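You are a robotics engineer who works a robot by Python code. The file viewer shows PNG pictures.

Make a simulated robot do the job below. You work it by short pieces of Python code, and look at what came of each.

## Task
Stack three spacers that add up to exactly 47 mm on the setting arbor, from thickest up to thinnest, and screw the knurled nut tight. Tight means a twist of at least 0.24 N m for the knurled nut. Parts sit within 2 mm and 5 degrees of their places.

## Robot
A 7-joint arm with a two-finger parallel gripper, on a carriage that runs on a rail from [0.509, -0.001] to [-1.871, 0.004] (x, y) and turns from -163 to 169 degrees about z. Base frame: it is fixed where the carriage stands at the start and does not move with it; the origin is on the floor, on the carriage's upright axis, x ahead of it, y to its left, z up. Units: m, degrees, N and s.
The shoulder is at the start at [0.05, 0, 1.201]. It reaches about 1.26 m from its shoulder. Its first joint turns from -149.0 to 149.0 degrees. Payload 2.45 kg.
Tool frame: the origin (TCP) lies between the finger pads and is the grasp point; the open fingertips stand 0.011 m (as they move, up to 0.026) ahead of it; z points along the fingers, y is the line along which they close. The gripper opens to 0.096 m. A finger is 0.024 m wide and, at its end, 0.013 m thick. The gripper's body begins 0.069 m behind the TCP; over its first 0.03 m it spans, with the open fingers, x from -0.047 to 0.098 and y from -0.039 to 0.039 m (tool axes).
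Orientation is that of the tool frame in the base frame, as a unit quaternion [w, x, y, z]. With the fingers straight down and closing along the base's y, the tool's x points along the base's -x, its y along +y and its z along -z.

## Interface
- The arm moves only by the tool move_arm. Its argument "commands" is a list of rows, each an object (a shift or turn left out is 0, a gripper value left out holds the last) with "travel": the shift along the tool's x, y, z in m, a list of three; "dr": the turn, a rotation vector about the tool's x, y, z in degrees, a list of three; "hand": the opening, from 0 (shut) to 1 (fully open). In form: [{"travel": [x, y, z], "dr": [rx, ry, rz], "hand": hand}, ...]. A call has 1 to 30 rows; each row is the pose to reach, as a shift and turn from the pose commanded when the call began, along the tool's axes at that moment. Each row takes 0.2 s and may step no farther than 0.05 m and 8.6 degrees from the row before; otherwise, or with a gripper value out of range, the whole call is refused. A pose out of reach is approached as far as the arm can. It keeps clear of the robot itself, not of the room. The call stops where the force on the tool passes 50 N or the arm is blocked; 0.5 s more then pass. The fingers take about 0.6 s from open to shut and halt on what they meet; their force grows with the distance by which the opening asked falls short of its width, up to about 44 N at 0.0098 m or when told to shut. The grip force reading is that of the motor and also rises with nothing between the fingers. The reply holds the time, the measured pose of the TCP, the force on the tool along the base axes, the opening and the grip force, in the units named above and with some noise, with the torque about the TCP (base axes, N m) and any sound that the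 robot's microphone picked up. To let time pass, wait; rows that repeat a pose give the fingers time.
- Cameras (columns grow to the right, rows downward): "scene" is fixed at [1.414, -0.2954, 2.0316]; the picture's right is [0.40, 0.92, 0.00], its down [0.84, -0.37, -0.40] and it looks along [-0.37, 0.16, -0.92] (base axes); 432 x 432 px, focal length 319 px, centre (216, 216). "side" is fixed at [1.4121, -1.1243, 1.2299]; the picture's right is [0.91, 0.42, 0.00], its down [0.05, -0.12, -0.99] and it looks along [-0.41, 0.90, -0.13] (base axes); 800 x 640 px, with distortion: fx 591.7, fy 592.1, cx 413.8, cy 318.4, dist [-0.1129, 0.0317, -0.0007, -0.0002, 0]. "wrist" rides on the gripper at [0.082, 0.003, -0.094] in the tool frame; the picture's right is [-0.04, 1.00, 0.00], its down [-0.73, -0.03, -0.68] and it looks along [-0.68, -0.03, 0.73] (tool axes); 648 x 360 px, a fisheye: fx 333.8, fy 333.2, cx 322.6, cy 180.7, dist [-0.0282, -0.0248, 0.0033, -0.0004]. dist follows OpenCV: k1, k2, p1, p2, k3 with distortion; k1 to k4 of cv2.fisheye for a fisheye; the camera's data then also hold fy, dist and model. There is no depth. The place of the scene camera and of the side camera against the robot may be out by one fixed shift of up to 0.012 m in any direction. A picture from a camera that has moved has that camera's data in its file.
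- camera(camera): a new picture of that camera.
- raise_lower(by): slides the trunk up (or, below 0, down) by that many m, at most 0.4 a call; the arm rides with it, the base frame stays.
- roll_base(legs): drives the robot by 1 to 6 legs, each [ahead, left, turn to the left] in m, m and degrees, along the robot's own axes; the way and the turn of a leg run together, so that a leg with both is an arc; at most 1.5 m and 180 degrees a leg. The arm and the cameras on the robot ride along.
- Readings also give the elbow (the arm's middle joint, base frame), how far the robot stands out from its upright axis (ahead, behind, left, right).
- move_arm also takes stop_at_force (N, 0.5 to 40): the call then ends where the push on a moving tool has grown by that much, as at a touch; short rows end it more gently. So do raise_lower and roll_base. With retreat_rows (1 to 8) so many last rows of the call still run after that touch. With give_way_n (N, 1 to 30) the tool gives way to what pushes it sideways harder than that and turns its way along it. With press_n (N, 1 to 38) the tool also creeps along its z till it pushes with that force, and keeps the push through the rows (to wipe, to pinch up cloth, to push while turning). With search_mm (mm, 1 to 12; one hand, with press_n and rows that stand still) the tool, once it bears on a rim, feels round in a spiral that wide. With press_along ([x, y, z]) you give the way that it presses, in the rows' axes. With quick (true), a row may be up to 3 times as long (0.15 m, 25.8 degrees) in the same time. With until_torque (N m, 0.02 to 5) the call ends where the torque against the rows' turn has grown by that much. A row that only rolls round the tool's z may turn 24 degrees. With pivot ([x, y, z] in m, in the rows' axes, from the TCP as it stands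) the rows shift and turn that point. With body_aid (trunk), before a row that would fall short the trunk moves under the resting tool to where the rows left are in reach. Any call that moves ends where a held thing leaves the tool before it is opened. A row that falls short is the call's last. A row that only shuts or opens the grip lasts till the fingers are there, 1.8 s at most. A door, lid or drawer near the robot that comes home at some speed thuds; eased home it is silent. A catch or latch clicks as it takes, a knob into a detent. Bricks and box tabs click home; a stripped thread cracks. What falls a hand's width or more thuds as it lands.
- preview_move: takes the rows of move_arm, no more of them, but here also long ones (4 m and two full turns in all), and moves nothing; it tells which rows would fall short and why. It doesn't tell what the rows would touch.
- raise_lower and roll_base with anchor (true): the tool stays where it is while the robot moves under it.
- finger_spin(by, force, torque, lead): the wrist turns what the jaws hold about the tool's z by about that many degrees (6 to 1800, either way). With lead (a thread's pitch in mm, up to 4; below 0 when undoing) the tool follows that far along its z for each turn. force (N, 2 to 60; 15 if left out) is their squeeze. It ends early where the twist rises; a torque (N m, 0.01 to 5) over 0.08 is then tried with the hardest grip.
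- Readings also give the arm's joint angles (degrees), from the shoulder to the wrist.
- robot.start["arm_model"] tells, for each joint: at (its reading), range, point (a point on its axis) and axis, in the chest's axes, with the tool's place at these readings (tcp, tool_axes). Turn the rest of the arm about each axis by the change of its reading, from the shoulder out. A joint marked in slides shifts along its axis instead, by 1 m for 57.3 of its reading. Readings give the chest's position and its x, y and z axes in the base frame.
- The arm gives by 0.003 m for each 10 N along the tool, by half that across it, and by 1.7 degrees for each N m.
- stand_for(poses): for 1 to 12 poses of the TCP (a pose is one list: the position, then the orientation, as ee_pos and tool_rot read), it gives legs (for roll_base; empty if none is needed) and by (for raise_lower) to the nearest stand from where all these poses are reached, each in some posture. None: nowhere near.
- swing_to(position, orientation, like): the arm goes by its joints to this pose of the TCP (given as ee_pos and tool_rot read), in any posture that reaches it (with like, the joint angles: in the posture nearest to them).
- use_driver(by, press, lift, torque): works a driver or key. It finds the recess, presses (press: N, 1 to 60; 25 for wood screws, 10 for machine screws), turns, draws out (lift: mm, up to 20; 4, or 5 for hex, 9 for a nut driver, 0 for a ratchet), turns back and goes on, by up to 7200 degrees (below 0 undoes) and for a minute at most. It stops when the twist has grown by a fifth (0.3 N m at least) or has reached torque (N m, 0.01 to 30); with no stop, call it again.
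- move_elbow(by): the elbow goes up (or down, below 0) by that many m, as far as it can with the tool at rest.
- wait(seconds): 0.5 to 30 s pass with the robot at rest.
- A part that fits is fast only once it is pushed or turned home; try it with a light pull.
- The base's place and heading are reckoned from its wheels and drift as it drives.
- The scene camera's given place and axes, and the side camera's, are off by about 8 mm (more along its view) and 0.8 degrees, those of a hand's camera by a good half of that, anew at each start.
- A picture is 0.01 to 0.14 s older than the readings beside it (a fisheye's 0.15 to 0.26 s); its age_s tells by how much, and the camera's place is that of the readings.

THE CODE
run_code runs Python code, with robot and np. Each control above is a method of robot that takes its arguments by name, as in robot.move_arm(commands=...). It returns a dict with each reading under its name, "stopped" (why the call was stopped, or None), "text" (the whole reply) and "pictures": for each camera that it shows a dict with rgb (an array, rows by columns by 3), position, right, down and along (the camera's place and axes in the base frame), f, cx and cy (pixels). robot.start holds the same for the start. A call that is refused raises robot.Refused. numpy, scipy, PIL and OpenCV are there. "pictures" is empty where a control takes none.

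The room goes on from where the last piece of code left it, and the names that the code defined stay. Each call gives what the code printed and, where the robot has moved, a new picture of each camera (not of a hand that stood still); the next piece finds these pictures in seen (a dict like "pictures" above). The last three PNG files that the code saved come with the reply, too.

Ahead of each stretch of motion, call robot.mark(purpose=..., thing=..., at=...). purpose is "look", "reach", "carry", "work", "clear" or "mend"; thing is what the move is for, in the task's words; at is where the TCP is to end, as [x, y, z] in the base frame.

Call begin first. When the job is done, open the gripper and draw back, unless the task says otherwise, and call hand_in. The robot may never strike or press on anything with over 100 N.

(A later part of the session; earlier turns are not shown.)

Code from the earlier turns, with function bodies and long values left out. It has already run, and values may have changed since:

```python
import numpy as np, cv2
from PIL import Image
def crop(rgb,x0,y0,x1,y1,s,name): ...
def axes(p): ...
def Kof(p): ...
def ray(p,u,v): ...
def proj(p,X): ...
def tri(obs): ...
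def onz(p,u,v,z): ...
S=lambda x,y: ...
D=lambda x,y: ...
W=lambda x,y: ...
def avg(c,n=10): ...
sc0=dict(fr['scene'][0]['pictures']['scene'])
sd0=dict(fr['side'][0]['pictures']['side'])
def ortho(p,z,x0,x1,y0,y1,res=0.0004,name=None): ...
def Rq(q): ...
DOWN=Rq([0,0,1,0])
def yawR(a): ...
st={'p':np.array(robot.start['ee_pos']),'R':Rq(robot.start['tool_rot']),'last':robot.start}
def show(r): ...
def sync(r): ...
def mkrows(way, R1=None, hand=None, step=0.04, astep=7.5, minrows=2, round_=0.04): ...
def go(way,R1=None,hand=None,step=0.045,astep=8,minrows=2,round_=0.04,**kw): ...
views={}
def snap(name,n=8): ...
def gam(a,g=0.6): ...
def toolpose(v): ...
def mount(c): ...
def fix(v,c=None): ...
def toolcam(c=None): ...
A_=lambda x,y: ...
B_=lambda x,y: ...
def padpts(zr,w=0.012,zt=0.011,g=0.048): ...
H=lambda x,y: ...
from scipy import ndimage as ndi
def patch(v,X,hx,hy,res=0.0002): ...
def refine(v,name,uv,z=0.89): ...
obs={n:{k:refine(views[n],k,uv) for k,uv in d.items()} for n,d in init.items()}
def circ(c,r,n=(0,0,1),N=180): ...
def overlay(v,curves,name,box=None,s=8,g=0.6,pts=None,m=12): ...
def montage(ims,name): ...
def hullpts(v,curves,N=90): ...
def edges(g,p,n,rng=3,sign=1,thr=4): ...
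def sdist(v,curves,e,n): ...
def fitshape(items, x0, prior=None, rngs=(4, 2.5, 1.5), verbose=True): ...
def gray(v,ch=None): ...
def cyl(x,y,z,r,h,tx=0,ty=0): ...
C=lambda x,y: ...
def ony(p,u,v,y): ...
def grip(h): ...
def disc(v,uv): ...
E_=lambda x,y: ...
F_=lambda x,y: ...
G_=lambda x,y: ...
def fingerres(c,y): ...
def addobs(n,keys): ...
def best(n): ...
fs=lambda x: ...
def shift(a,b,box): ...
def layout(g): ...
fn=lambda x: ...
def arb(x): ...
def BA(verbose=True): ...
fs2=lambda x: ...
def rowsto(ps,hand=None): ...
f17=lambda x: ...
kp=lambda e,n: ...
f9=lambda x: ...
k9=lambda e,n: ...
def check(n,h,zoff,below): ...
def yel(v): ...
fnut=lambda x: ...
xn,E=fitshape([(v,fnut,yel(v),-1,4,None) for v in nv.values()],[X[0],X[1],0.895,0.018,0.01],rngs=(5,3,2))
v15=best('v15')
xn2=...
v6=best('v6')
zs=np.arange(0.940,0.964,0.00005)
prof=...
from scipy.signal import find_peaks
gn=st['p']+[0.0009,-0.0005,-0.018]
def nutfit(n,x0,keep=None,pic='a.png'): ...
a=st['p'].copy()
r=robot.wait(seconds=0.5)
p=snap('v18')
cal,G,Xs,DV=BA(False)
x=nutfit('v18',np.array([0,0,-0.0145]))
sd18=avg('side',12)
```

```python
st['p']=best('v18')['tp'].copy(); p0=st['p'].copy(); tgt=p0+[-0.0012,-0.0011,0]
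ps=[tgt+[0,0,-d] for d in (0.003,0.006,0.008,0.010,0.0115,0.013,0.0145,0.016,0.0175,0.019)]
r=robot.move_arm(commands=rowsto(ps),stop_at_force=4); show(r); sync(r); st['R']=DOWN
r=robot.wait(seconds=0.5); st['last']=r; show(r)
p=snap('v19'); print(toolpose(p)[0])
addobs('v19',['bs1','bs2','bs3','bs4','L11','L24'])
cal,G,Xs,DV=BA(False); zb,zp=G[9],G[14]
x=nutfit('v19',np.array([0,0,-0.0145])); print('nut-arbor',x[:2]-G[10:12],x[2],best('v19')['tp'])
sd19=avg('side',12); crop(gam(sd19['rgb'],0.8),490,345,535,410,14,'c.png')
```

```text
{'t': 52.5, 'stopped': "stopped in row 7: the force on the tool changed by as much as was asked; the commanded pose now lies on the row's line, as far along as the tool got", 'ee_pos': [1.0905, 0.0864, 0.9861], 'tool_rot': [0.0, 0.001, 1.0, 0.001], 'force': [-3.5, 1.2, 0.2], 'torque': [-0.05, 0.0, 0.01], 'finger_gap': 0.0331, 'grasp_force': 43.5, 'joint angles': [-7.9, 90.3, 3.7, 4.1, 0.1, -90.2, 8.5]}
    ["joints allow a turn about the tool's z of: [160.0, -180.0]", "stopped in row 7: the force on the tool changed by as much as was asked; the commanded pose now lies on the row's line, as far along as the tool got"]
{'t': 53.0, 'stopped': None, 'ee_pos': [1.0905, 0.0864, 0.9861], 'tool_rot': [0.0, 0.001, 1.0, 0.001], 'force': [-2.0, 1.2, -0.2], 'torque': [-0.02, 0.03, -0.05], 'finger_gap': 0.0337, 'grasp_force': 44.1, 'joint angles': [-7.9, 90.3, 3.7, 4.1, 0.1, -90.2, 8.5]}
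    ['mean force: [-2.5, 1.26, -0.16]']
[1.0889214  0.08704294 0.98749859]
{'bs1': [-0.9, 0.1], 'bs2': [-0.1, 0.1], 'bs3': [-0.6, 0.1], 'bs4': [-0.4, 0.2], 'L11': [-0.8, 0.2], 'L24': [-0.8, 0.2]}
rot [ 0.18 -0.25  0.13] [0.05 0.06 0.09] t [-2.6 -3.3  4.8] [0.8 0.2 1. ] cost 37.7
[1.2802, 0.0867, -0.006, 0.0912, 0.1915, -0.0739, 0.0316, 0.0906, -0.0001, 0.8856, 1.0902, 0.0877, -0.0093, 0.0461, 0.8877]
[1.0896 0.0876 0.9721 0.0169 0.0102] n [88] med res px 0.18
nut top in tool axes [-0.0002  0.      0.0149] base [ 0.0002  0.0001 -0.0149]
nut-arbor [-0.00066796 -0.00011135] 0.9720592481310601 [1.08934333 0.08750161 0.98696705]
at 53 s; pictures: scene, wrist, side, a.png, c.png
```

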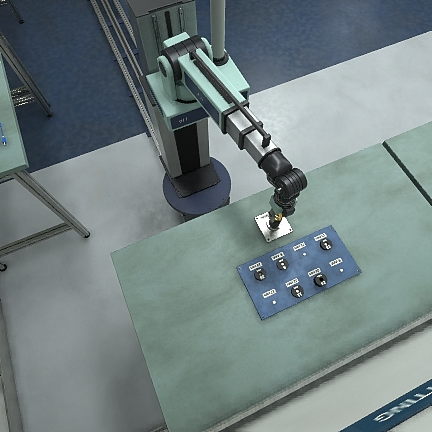

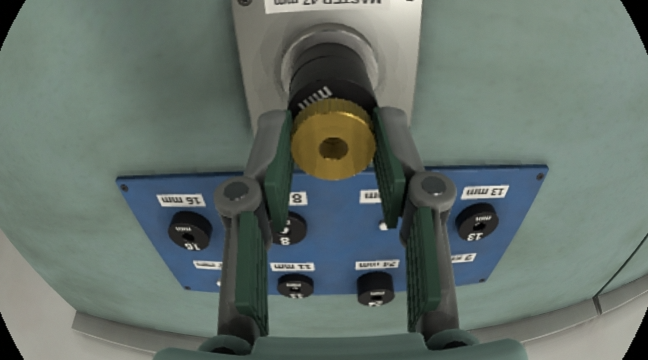

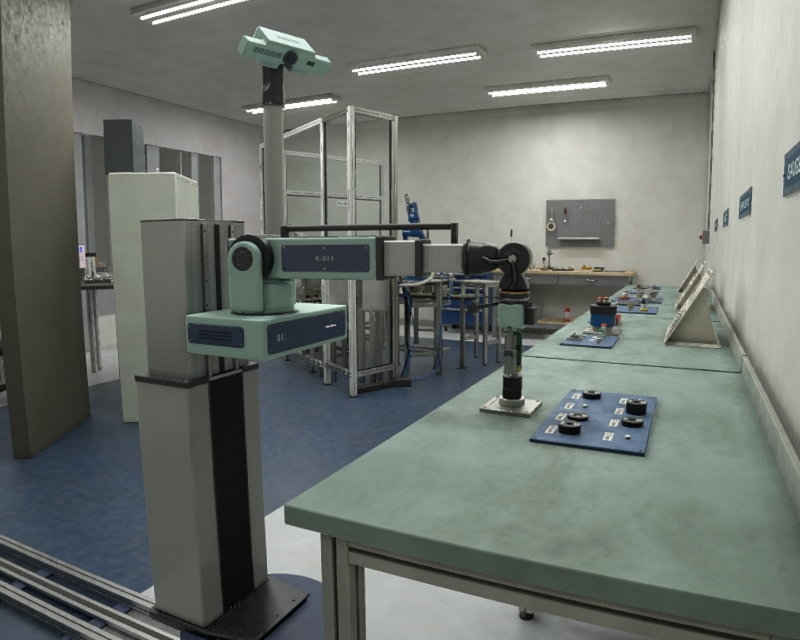

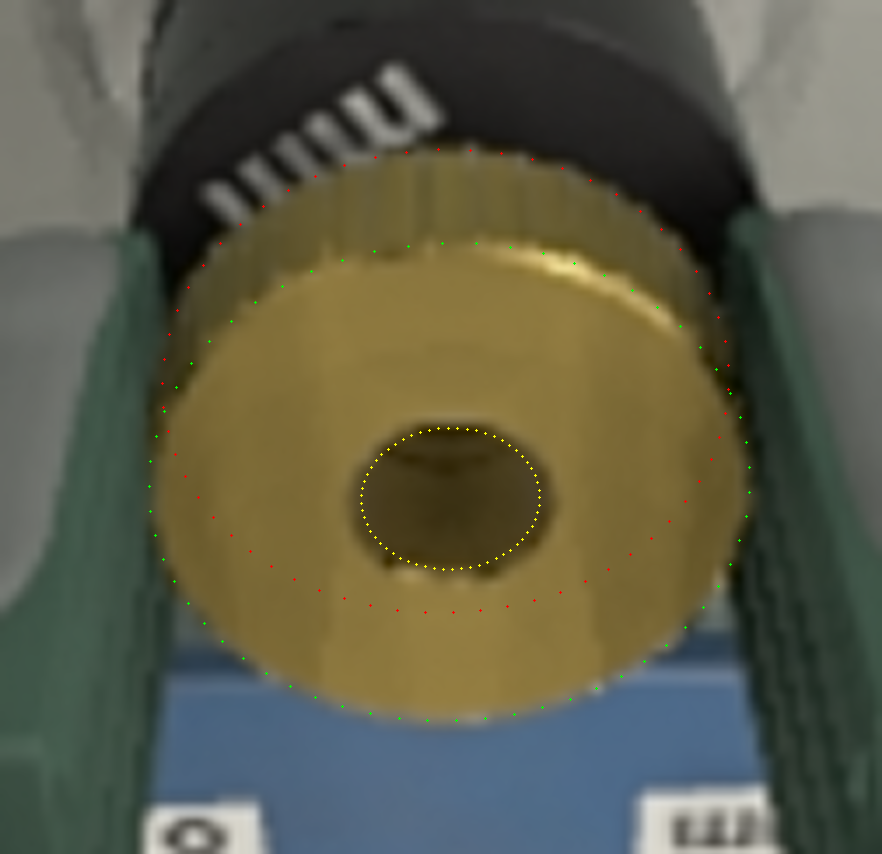

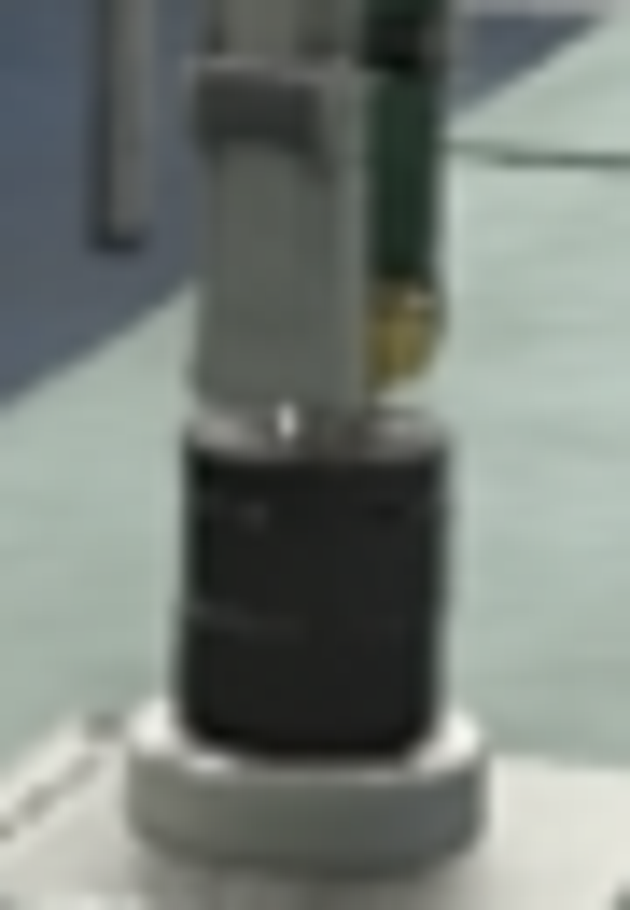

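```python
robot.mark(purpose='work',thing='knurled nut: screw it down the arbor',at=[1.090,0.0877,0.979])
angs=[3,10,22,36,50,64,78,92,106,120,133,143,148]
rows=[{'travel':[0.0003,0.0001,0],'dr':[0,0,float(a_)]} for a_ in angs]
r=robot.move_arm(commands=rows,press_n=4,until_torque=0.2); show(r); sync(r)
r=robot.wait(seconds=0.5); st['last']=r; show(r)
p=snap('v20'); print(toolpose(p)[0])
x=nutfit('v20',np.array([0,0,-0.0145])); print(x[:3])
sd20=avg('side',12); crop(gam(sd20['rgb'],0.8),490,345,535,410,14,'c.png')
```

```text
{'t': 56.1, 'stopped': None, 'ee_pos': [1.0898, 0.0867, 0.9872], 'tool_rot': [0.001, 0.961, 0.276, 0.0], 'force': [-3.2, 1.1, 2.9], 'torque': [0.0, 0.04, 0.04], 'finger_gap': 0.0337, 'grasp_force': 43.5, 'joint angles': [-8.0, 90.2, 3.8, 4.1, -0.1, -90.2, 156.4]}
    ["joints allow a turn about the tool's z of: [10.0, -320.0]"]
{'t': 56.6, 'stopped': None, 'ee_pos': [1.0898, 0.0867, 0.9872], 'tool_rot': [0.002, 0.961, 0.275, 0.0], 'force': [-2.5, 1.1, 3.0], 'torque': [-0.02, 0.0, 0.02], 'finger_gap': 0.0337, 'grasp_force': 43.9, 'joint angles': [-8.0, 90.2, 3.8, 4.1, -0.1, -90.2, 156.5]}
    ['mean force: [-2.52, 1.57, 2.08]']
[1.0890309  0.08784393 0.98596193]
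[1.0884 0.0866 0.9705 0.0169 0.011 ] n [87] med res px 0.21
nut top in tool axes [-0.0012 -0.0001  0.0161] base [-0.0011 -0.0007 -0.0161]
[1.088363   0.08659037 0.97047408]
at 57 s; pictures: scene, wrist, side, a.png, c.png
```

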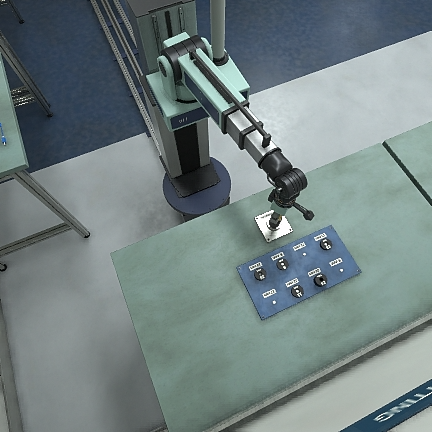

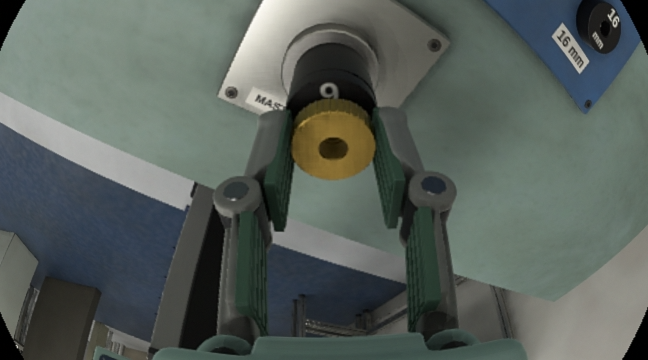

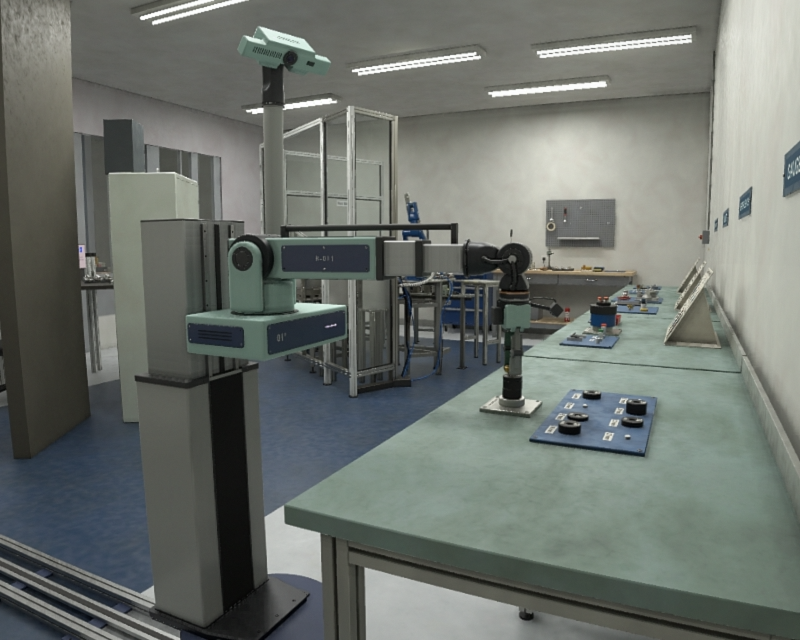

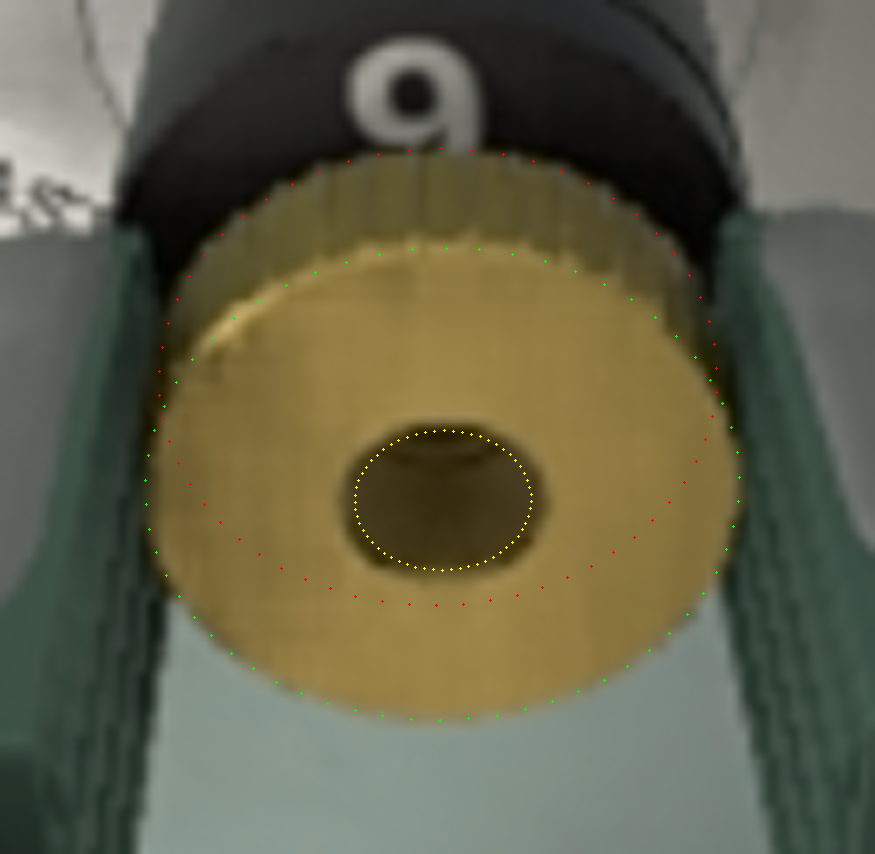

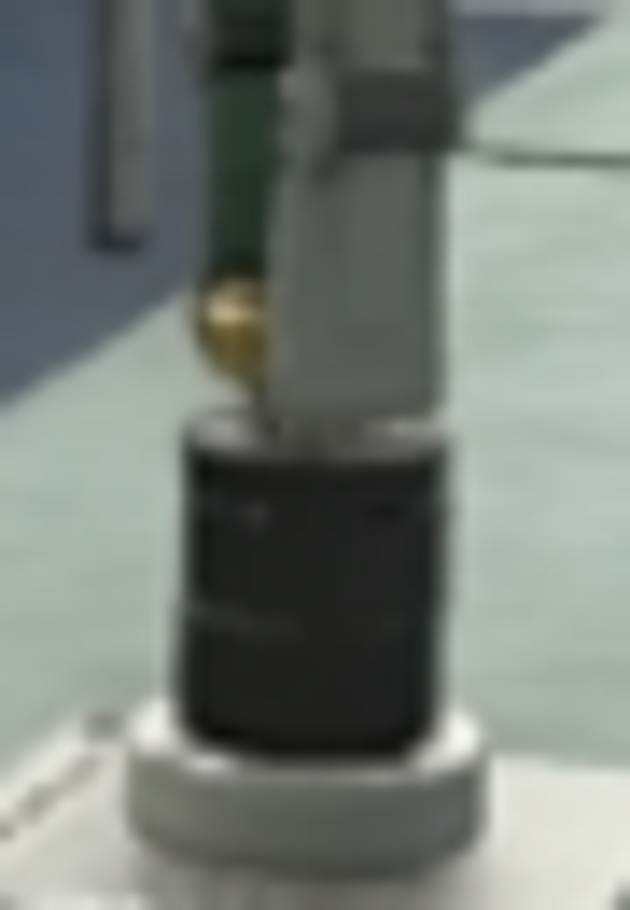

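```python
r=robot.finger_spin(by=720,force=15,lead=1.5); print(r['text']); sync(r)
p=snap('v21'); print(toolpose(p)[0])
x=nutfit('v21',np.array([0,0,-0.0145])); print(x[:3])
sd21=avg('side',12); crop(gam(sd21['rgb'],0.8),490,345,535,410,14,'c.png')
```

```text
t: 110.1
ee_pos: [1.0906, 0.0866, 0.9854]
tool_rot: [0.008, -0.277, 0.961, 0.003]
force: [1.1, -0.5, -1.4]
mean force: [0.0, -0.17, -0.25]
torque: [-0.04, -0.01, 0.01]
finger_gap: 0.0501
grasp_force: 0.0
joint angles: [-7.8, 90.1, 3.8, 3.9, 0.4, -89.2, -23.9]
elbow: [0.9873, 0.0715, 1.203]
trunk travel left (down, up): [-0.706, 0.004]
robot x, y, heading: [0.4476, 0.0016, 0.7]
stands out: [0.689, 2.531, 0.296, 0.218]
chest position: [0.4501, -0.0011, 1.2003]
chest axes: [[1.0, 0.0087, 0.0], [-0.0087, 1.0, 0.0], [0.0, 0.0, 1.0]]
fingers rolled: 720.0
strokes: 6
[1.08976382 0.08842887 0.98577993]
[1.0906 0.0876 0.9683 0.0169 0.0101] n [87] med res px 0.17
nut top in tool axes [-0.0001 -0.0001  0.0173] base [ 0.0004  0.0001 -0.0173]
[1.09056208 0.08763625 0.96833362]
at 110 s; pictures: scene, wrist, side, a.png, c.png
```

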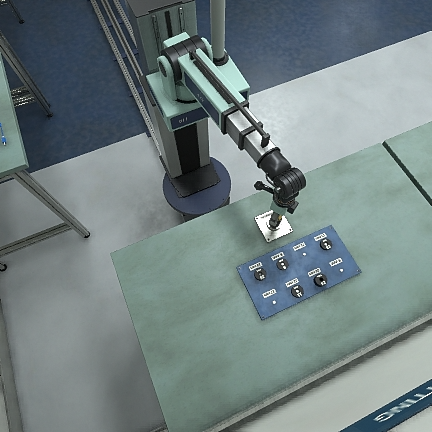

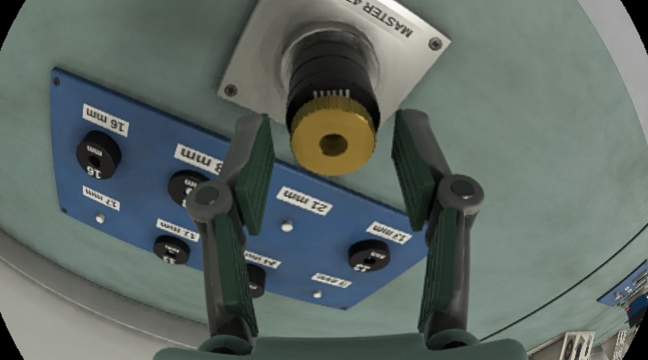

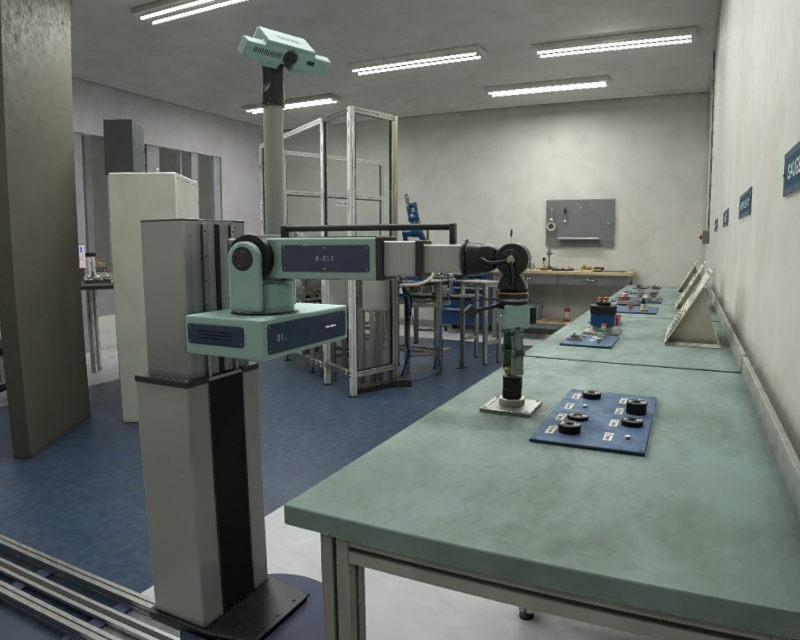

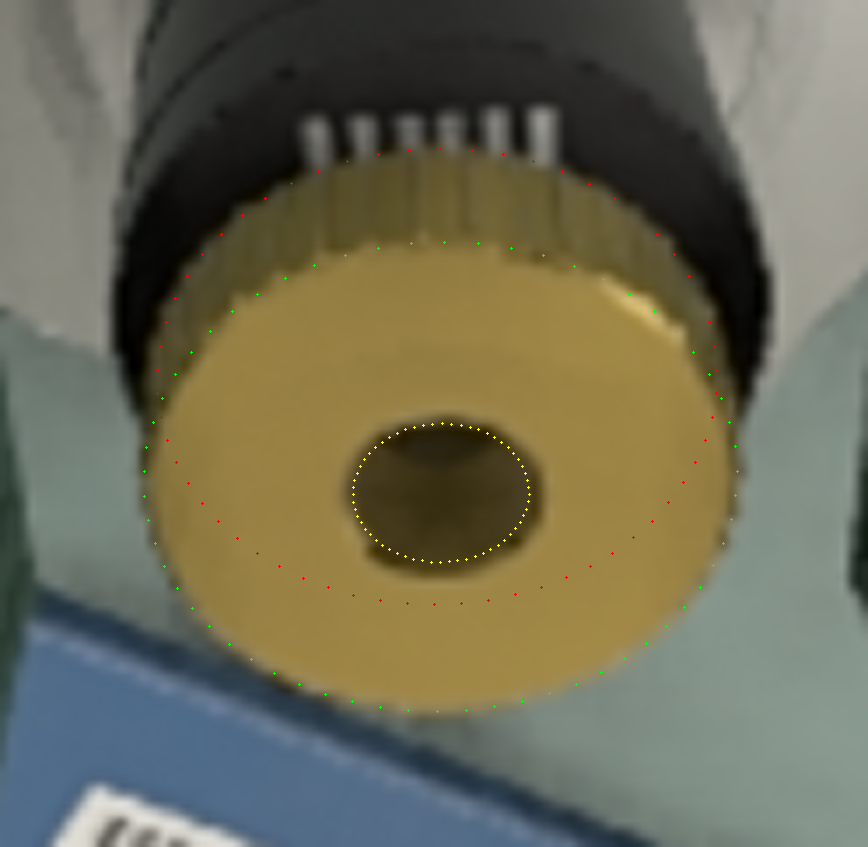

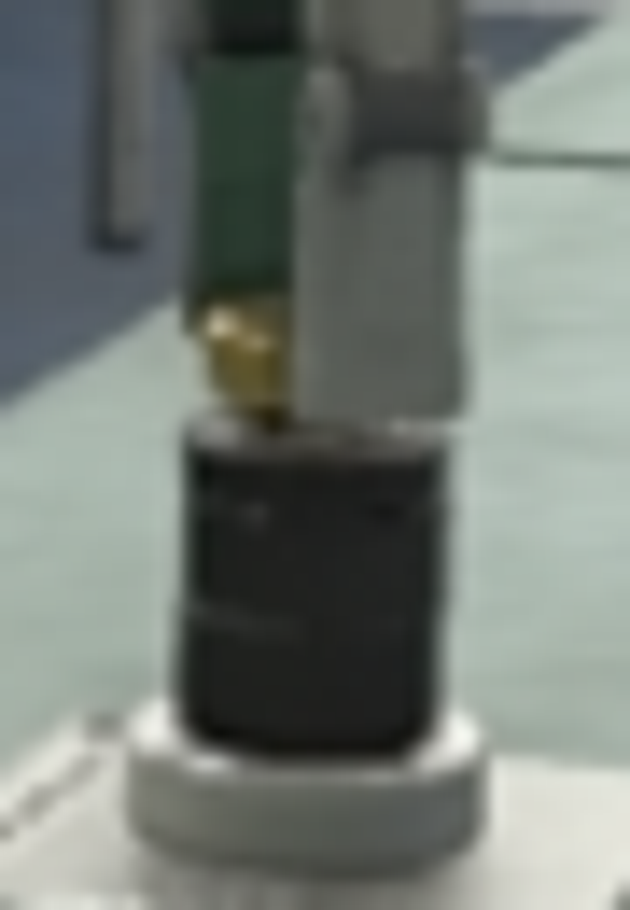

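```python
r=robot.finger_spin(by=1500,force=15,lead=1.5,torque=0.33); print(r['text']); sync(r)
p=snap('v22'); print(toolpose(p)[0])
x=nutfit('v22',np.array([0,0,-0.017])); print(x[:3])
sd22=avg('side',12); crop(gam(sd22['rgb'],0.8),490,345,535,410,14,'c.png')
```

```text
t: 154.0
ee_pos: [1.0909, 0.0865, 0.985]
tool_rot: [0.009, -0.181, 0.983, 0.006]
force: [0.4, 0.2, -0.3]
mean force: [-0.24, -0.16, -0.07]
torque: [0.01, 0.01, 0.0]
finger_gap: 0.0501
grasp_force: 0.0
joint angles: [-7.7, 90.1, 3.8, 3.9, 0.7, -89.1, -12.7]
elbow: [0.9866, 0.0708, 1.2024]
trunk travel left (down, up): [-0.706, 0.004]
robot x, y, heading: [0.4476, 0.0016, 0.7]
stands out: [0.69, 2.531, 0.296, 0.218]
chest position: [0.4501, -0.0011, 1.2003]
chest axes: [[1.0, 0.0087, 0.0], [-0.0087, 1.0, 0.0], [0.0, 0.0, 1.0]]
fingers rolled: 579.0
strokes: 6
stopped: the twist at the wrist rose to the torque asked for
[1.08898905 0.08783568 0.98609277]
[1.0902 0.0874 0.966  0.0169 0.0102] n [88] med res px 0.24
nut top in tool axes [ 0.     -0.      0.0196] base [ 0.0003  0.0003 -0.0196]
[1.09023534 0.08742981 0.96598211]
at 154 s; pictures: scene, wrist, side, a.png, c.png
```

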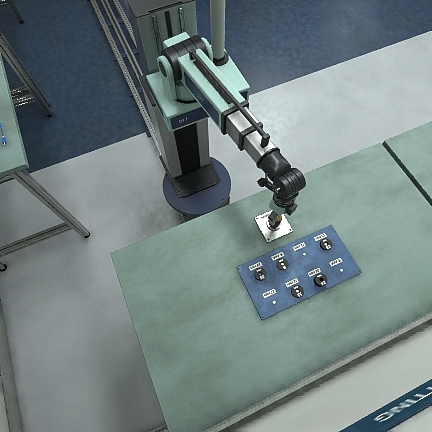

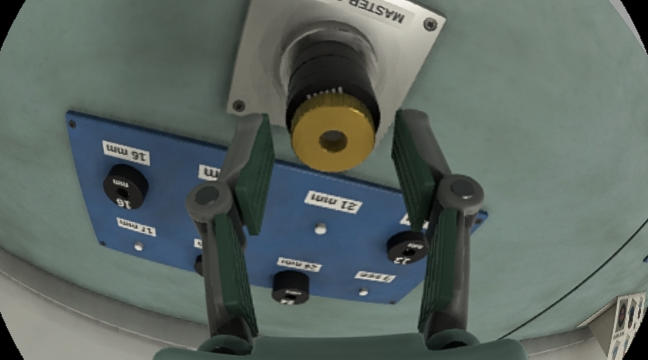

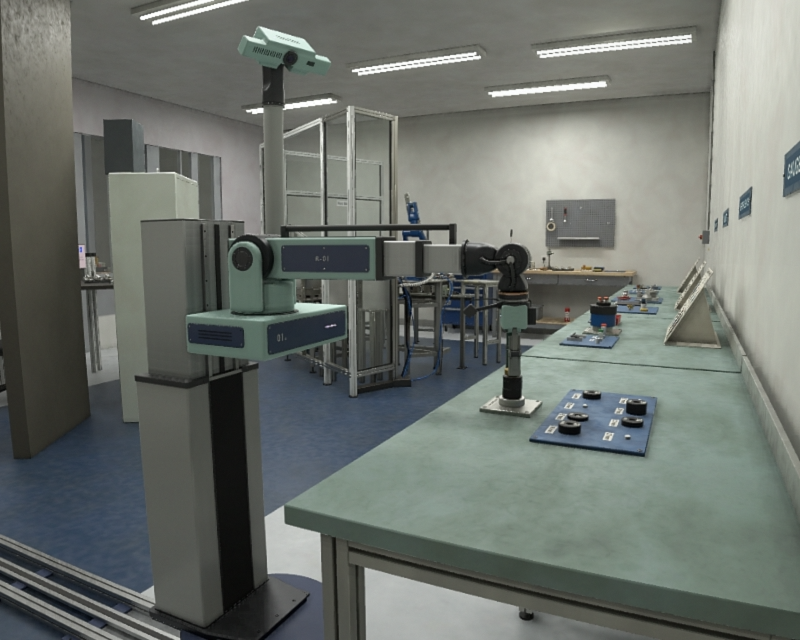

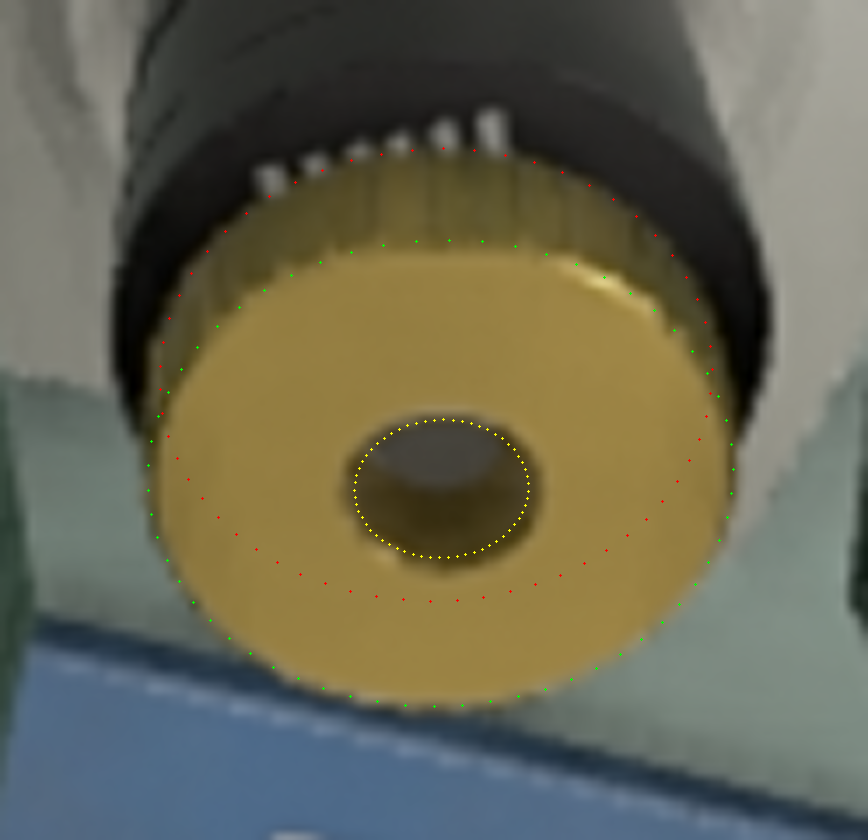

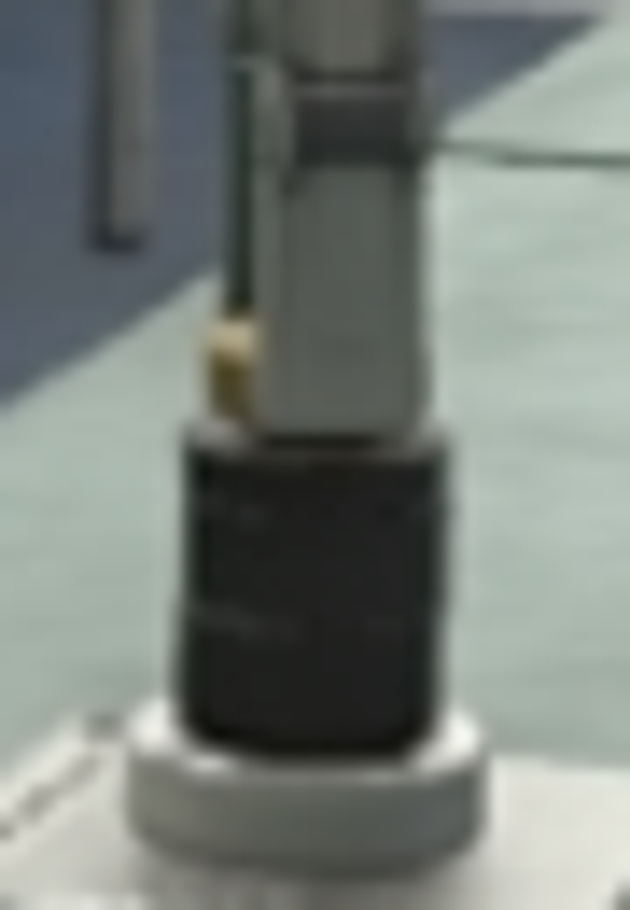

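```python
addobs('v21',['bs1','bs3','bs4','L16','L17','L21','L24','L9','ps3'])
addobs('v22',['bs1','bs3','bs4','L16','L17','L21','L24','L9','ps3','ps2'])
cal,G,Xs,DV=BA(); zb,zp=G[9],G[14]
ax=G[10:12]
for n in ('v19','v21','v22'):
    v=best(n); print(n,end=' ')
    x,E=fitshape([(v,fnut,yel(v),-1,4,lambda e,n_:n_[:,1]>-0.2)],np.r_[ax,0.968,0.0169,0.0101],prior=lambda x:[(x[0]-ax[0])/0.00002,(x[1]-ax[1])/0.0001,(x[4]-0.0101)/0.00001],rngs=(5,3,2))
v14=best('v14')
print('9:',end=' '); x,E=fitshape([(v14,lambda x:cyl(x[0],x[1],x[2]-0.009,x[3],0.009),gray(v14,1),1,4,lambda e,n_:n_[:,1]>-0.1)],np.r_[ax,0.95,0.021],prior=lambda x:[(x[3]-0.021)/0.00002],rngs=(4,2))
print('tip',[onz(v14,250+410/5-.4,20+657/5-.4,z).round(4) for z in(0.959,0.961)])
# nut on the bench: fit head and boss in the side picture
v22=best('v22')
for nm,sd,c0 in (('bench',sd0,[1.060,-0.0364,0.8925]),):
    off=np.array([-0.0064,0.006,-0.0054])
    fb=lambda x:cyl(x[0],c0[1]+0.006,x[1]-0.010,0.017,0.010)+[circ([x[0],c0[1]+0.006,x[1]-x[2]],x[3])]
    x,E=fitshape([(sd,fb,yel(sd),-1,2,None)],[c0[0]-0.006,c0[2]-0.005,0.015,0.011],rngs=(3,2,1.5))
    i1=overlay(sd,fb(x),None,s=18,g=0.8,m=6,pts=E[0][0])[0]
i2=overlay(v22,[circ([*ax,0.9605],0.004),circ([*ax,0.966],0.0055),circ([*ax,0.9502],0.021),circ([*ax,0.9412],0.021)],None,s=7,g=0.6,m=6)[0]
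montage([i1,i2],'a.png')
v15=best('v15'); 
overlay(v15,[circ([xn2[0],xn2[1],xn2[2]],0.0055)]+[circ([xn2[0],xn2[1],xn2[2]-h],0.0052) for h in (0.012,0.014,0.016)],'b.png',s=20,g=0.6,m=6);
```

```text
{'bs1': [0.3, 0.8], 'bs3': [0.2, 0.6], 'bs4': [-0.4, 0.3], 'L16': [0.8, 1.3], 'L17': [0.6, 1.0], 'L21': [0.1, 0.9], 'L24': [3.3, 1.4], 'L9': [-0.3, 0.3], 'ps3': [0.9, 1.2]}
{'bs1': [-0.3, -0.2], 'bs3': [-0.3, -0.0], 'bs4': [-0.2, 0.4], 'L16': [0.1, 0.3], 'L17': [0.1, 0.3], 'L21': [0.3, 0.4], 'L24': [0.2, 0.2], 'L9': [-0.1, 0.3], 'ps3': [0.5, -0.2], 'ps2': [1.8, -0.6]}
rot [ 0.17 -0.28  0.12] [0.04 0.05 0.09] t [-2.7 -3.3  5. ] [0.8 0.2 1. ] cost 65.4
[1.2803, 0.0867, -0.0062, 0.0912, 0.1913, -0.0739, 0.0316, 0.0905, -0.0001, 0.8856, 1.0904, 0.0878, -0.0091, 0.0461, 0.8876]
v1 rms 0.19 max 0.61 [1.0601 0.0284 1.0306] [-0.18 -2.15  0.37] [-0.05 -0.07 -0.07]
v2 rms 0.15 max 0.35 [1.1711 0.1492 1.0022] [ 0.19 -0.35 -0.25] [-0.04  0.01  0.04]
v5b rms 0.23 max 0.7 [1.0875 0.0904 1.0074] [ 1.19 -1.37  0.84] [-0.02 -0.03 -0.  ]
v6 rms 0.33 max 0.94 [1.0907 0.0875 0.9339] [ 0.66 -1.61 -0.35] [-0.03 -0.03 -0.04]
v7 rms 0.24 max 0.5 [1.1645 0.1466 0.9467] [0.51 0.41 0.28] [-0.06 -0.    0.01]
v9 rms 0.11 max 0.22 [1.0898 0.0864 0.9984] [0.47 0.24 0.36] [ 0.06  0.04 -0.06]
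v10 rms 0.1 max 0.23 [1.0918 0.0881 0.9524] [ 0.77 -0.46 -1.2 ] [ 0.03  0.02 -0.05]
v11 rms 0.07 max 0.13 [1.2706 0.1347 0.9361] [ 0.59 -0.71 -0.02] [ 0.04 -0.02 -0.03]
v13 rms 0.14 max 0.39 [1.091  0.0881 0.9978] [ 0.58 -0.52  0.3 ] [-0.02 -0.    0.08]
v14 rms 0.12 max 0.3 [1.0918 0.0885 0.9705] [ 0.66 -0.05 -0.42] [-0.   -0.01 -0.03]
v18 rms 0.11 max 0.26 [1.0911 0.0888 0.9988] [ 0.25  0.35 -0.57] [0.02 0.05 0.04]
v19 rms 0.06 max 0.18 [1.0895 0.0875 0.9869] [ 0.55  0.46 -0.55] [ 0.01 -0.    0.02]
v21 rms 0.76 max 3.06 [1.0893 0.0873 0.9858] [-0.42 -1.09 -0.01] [0.01 0.04 0.05]
v22 rms 0.18 max 0.35 [1.0897 0.0873 0.9854] [ 0.73 -0.54 -0.73] [ 0.   -0.01  0.06]
v19 [1.0904 0.0876 0.9713 0.0169 0.0101] n [50] med res px 0.16
v21 [1.0904 0.0881 0.9676 0.0168 0.0101] n [51] med res px 0.12
v22 [1.0904 0.0879 0.9656 0.0167 0.0101] n [48] med res px 0.11
9: [1.0904 0.0884 0.9502 0.021 ] n [44] med res px 0.11
tip [array([1.0909, 0.088 , 0.959 ]), array([1.0894, 0.088 , 0.961 ])]
[1.0531 0.8871 0.0059 0.0149] n [90] med res px 0.3
at 154 s; pictures: a.png, b.png
```

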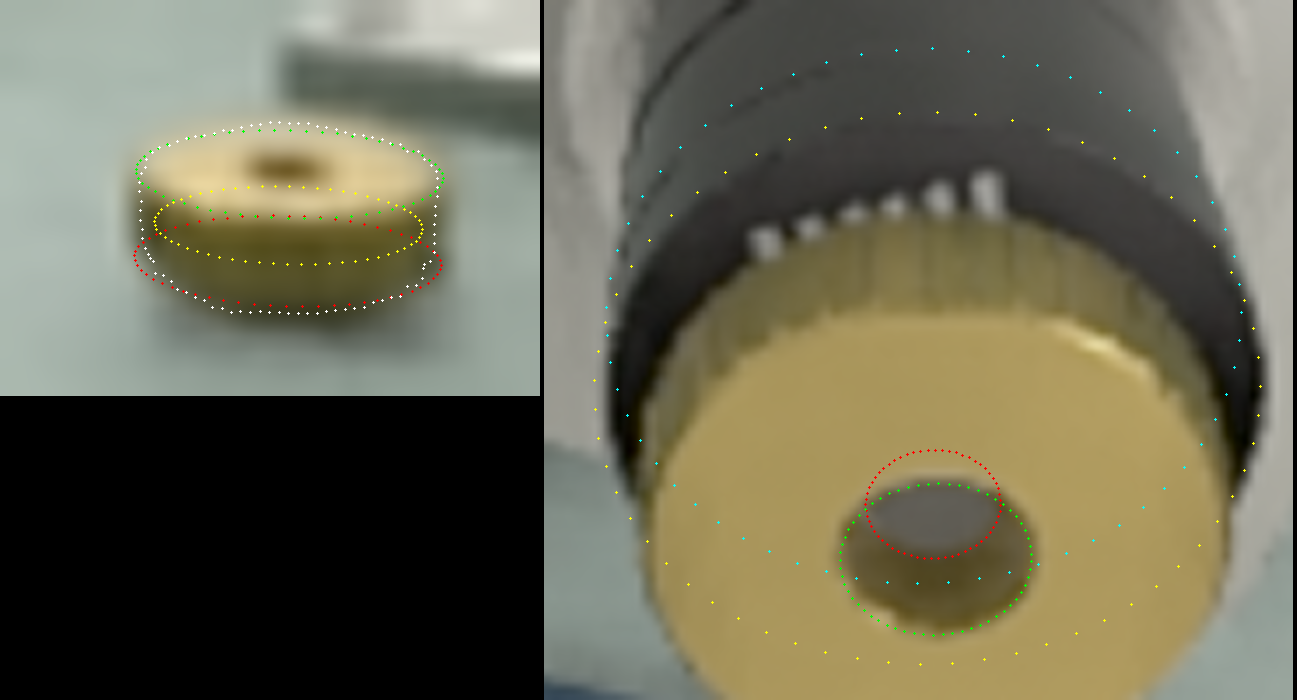

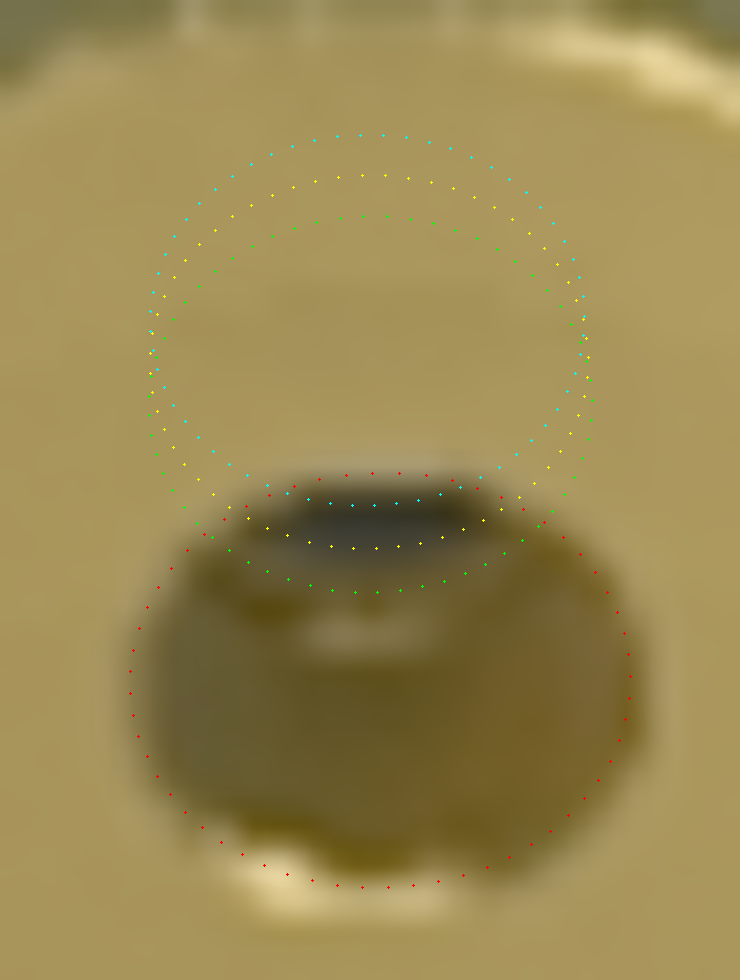

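```python
obs['v21'].pop('L24')
addobs('v15',['bs1','L16','ps1','ps2','L21'])
addobs('v16',['L16','ps1','ps2','L21'])
addobs('v8',['bs1','bs2','L16','L8','ps3','ps4'])
cal,G,Xs,DV=BA(); zb,zp=G[9],G[14]
nv={n:best(n) for n in('v1','v6','v10','v13','v14','v15','v16')}
xn3,E=fitshape([(v,fnut,yel(v),-1,4,None) for v in nv.values()],xn,rngs=(4,2))
# bench height by texture match
def tex(v,z,box):
    x0,x1,y0,y1=box; im,_,_=patch(v,[(x0+x1)/2,(y0+y1)/2,z],(x1-x0)/2,(y1-y0)/2,0.0005); g=im[...,1]
    return ndi.gaussian_filter(g,3)-ndi.gaussian_filter(g,12)
for a_,b_,box in (('v15','v10',(1.10,1.16,-0.10,-0.04)),('v15','v6',(1.10,1.16,-0.10,-0.04)),('v15','v13',(1.06,1.12,-0.16,-0.08)),('v15','v14',(1.06,1.12,-0.16,-0.08)),('v7','v14',(1.15,1.175,-0.06,0.02))):
    zs=np.arange(0.870,0.888,0.0005); va,vb=best(a_),best(b_)
    c=[np.corrcoef(tex(va,z,box).ravel(),tex(vb,z,box).ravel())[0,1] for z in zs]; print(a_,b_,zs[np.argmax(c)].round(4),np.max(c).round(2))
# vertical section through the plate's -y face, and the board's -x face
def vsec(v,p0,d,L,z0,z1,res=0.0001):
    s_=np.arange(-L,L,res); zs=np.arange(z1,z0,-res); Sg,Zg=np.meshgrid(s_,zs)
    X=np.c_[p0[0]+d[0]*Sg.ravel(),p0[1]+d[1]*Sg.ravel(),Zg.ravel()]; uv=proj(v,X).reshape(Sg.shape+(2,)).astype(np.float32)
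    return np.clip(cv2.remap(np.asarray(v['rgb'],np.float32),uv[...,0],uv[...,1],cv2.INTER_CUBIC),0,255),zs
out=[]
for n,p0,d in (('v16',[G[10]-0.02,G[11]-0.054],[1,0]),('v15',[G[10]-0.02,G[11]-0.054],[1,0]),('v6',[G[0]-0.0992,0.09],[0,1]),('v10',[G[0]-0.0992,0.09],[0,1]),('v16',[G[0]-0.0992,-0.04],[0,1])):
    im,zs=vsec(best(n),p0,d,0.01,0.868,0.898); im=gam(im,0.6)
    for z in np.arange(0.870,0.897,0.002): im[np.argmin(abs(zs-z)),:(30 if round(z*1000)%10==0 else 10)]=(255,0,0)
    out.append(cv2.resize(im.astype(np.uint8),None,fx=1.2,fy=2.5))
montage(out,'a.png')
```

```text
{'bs1': [-4.0, -2.0], 'L16': [-0.2, -1.0], 'ps1': [-0.7, -0.9], 'ps2': [-0.2, -1.8], 'L21': [-0.1, -0.8]}
{'L16': [1.2, 0.5], 'ps1': [0.2, 2.7], 'ps2': [0.2, 0.6], 'L21': [0.5, 0.4]}
{'bs1': [-1.1, -2.0], 'bs2': [1.6, -3.4], 'L16': [-1.5, -2.0], 'L8': [-1.8, -2.5], 'ps3': [-1.1, -4.6], 'ps4': [-0.6, -4.2]}
rot [ 0.19 -0.3   0.13] [0.04 0.05 0.08] t [-2.6 -3.2  5. ] [0.7 0.2 0.9] cost 84.8
[1.2804, 0.0866, -0.0057, 0.0913, 0.1915, -0.0739, 0.0316, 0.0905, 0.0, 0.8856, 1.0905, 0.0877, -0.0082, 0.046, 0.8876]
v1 rms 0.18 max 0.6 [1.0602 0.0283 1.0305] [-0.07 -2.21  0.31] [-0.05 -0.07 -0.06]
v2 rms 0.16 max 0.43 [1.1711 0.1491 1.0021] [ 0.19 -0.38 -0.31] [-0.04  0.    0.05]
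v5b rms 0.25 max 0.75 [1.0875 0.0904 1.0074] [ 1.13 -1.39  0.87] [-0.02 -0.03  0.  ]
v6 rms 0.32 max 0.83 [1.0908 0.0874 0.9338] [ 0.81 -1.74 -0.44] [-0.03 -0.02 -0.03]
v7 rms 0.24 max 0.47 [1.1646 0.1465 0.9466] [0.56 0.34 0.2 ] [-0.06 -0.01  0.02]
v9 rms 0.12 max 0.23 [1.0897 0.0864 0.9984] [0.39 0.21 0.4 ] [ 0.05  0.04 -0.05]
v10 rms 0.09 max 0.22 [1.0918 0.0881 0.9524] [ 0.74 -0.49 -1.21] [ 0.02  0.02 -0.05]
v11 rms 0.07 max 0.11 [1.2708 0.1347 0.936 ] [ 0.71 -0.78 -0.06] [ 0.04 -0.02 -0.01]
v13 rms 0.14 max 0.42 [1.0909 0.0881 0.9978] [ 0.5  -0.56  0.34] [-0.02 -0.    0.08]
v14 rms 0.12 max 0.29 [1.0918 0.0885 0.9706] [ 0.59 -0.09 -0.4 ] [-0.   -0.01 -0.03]
v18 rms 0.1 max 0.22 [1.0911 0.0888 0.9988] [ 0.17  0.31 -0.53] [0.02 0.06 0.05]
v19 rms 0.07 max 0.17 [1.0894 0.0875 0.987 ] [ 0.48  0.42 -0.52] [0.01 0.   0.02]
v21 rms 0.13 max 0.27 [1.0892 0.0873 0.986 ] [-0.53 -1.09  0.18] [0.02 0.06 0.06]
v22 rms 0.2 max 0.41 [1.0898 0.0873 0.9853] [ 0.78 -0.58 -0.8 ] [-0.   -0.    0.07]
v15 rms 1.02 max 2.93 [ 1.0586 -0.0355  0.927 ] [0.87 0.32 0.31] [-0.03 -0.04  0.04]
v16 rms 0.3 max 0.58 [ 1.059  -0.0362  0.907 ] [-1.01 -0.44 -0.08] [-0.   -0.   -0.12]
v8 rms 0.39 max 0.88 [1.1657 0.146  0.9141] [ 2.29 -0.06 -0.13] [ 0.01  0.01 -0.  ]
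[ 1.06   -0.0362  0.8922  0.0169  0.0099] n [72, 89, 89, 88, 90, 87, 86] med res px 0.24
v15 v10 0.888 0.13
v15 v6 0.888 0.13
v15 v13 0.878 0.18
v15 v14 0.8785 0.16
v7 v14 0.8875 0.79
at 154 s; pictures: a.png
```

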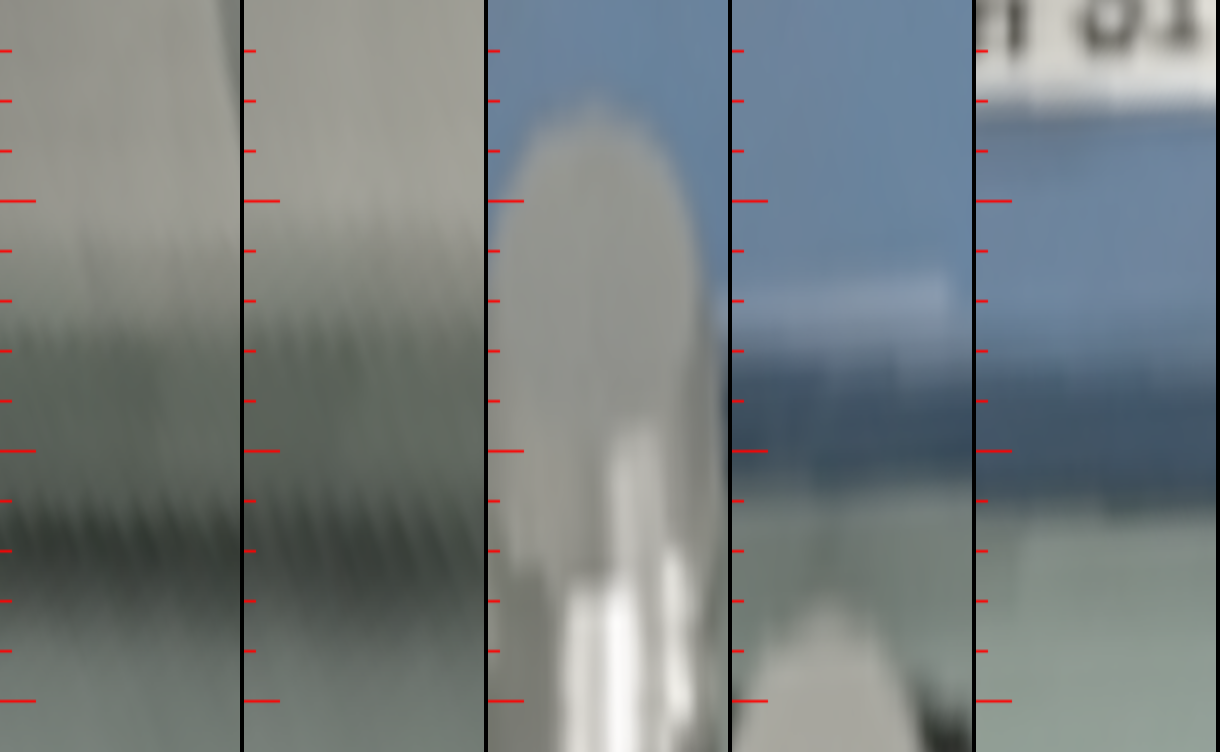

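```python
a=st['p'].copy(); st['hand']=0.0501/0.096
robot.mark(purpose='clear',thing='knurled nut and arbor',at=[1.04,0.085,1.10])
r=go([a+[0,0,0.07],[1.04,0.085,1.10]],DOWN,hand=1.0,step=0.035,round_=0.04)
sdf=avg('side',16); scf=avg('scene',10); wf=avg('wrist',8)
def cr(rgb,x0,y0,x1,y1,s): return np.array(Image.fromarray(np.clip(rgb,0,255).astype(np.uint8)[y0:y1,x0:x1]).resize(((x1-x0)*s,(y1-y0)*s),Image.BICUBIC))
montage([cr(gam(sdf['rgb'],0.7),492,358,532,412,16),cr(gam(sd0['rgb'],0.7),460,395,500,449,16)],'a.png')
montage([cr(sc0['rgb'],220,190,380,330,5),cr(scf['rgb'],220,190,380,330,5)],'b.png')
crop(gam(wf['rgb'],0.8),200,0,460,220,4,'c.png')
```

```text
{'t': 155.5, 'stopped': None, 'ee_pos': [1.0374, 0.0883, 1.1018], 'tool_rot': [0.004, 0.0, 1.0, -0.001], 'force': [0.1, -0.3, 1.2], 'torque': [0.02, 0.0, 0.0], 'finger_gap': 0.0957, 'grasp_force': 0.0, 'joint angles': [-8.9, 102.2, 2.8, 2.8, -0.1, -101.8, 9.2]}
    ["joints allow a turn about the tool's z of: [160.0, -180.0]"]
at 155 s; pictures: scene, wrist, side, a.png, b.png, c.png
```

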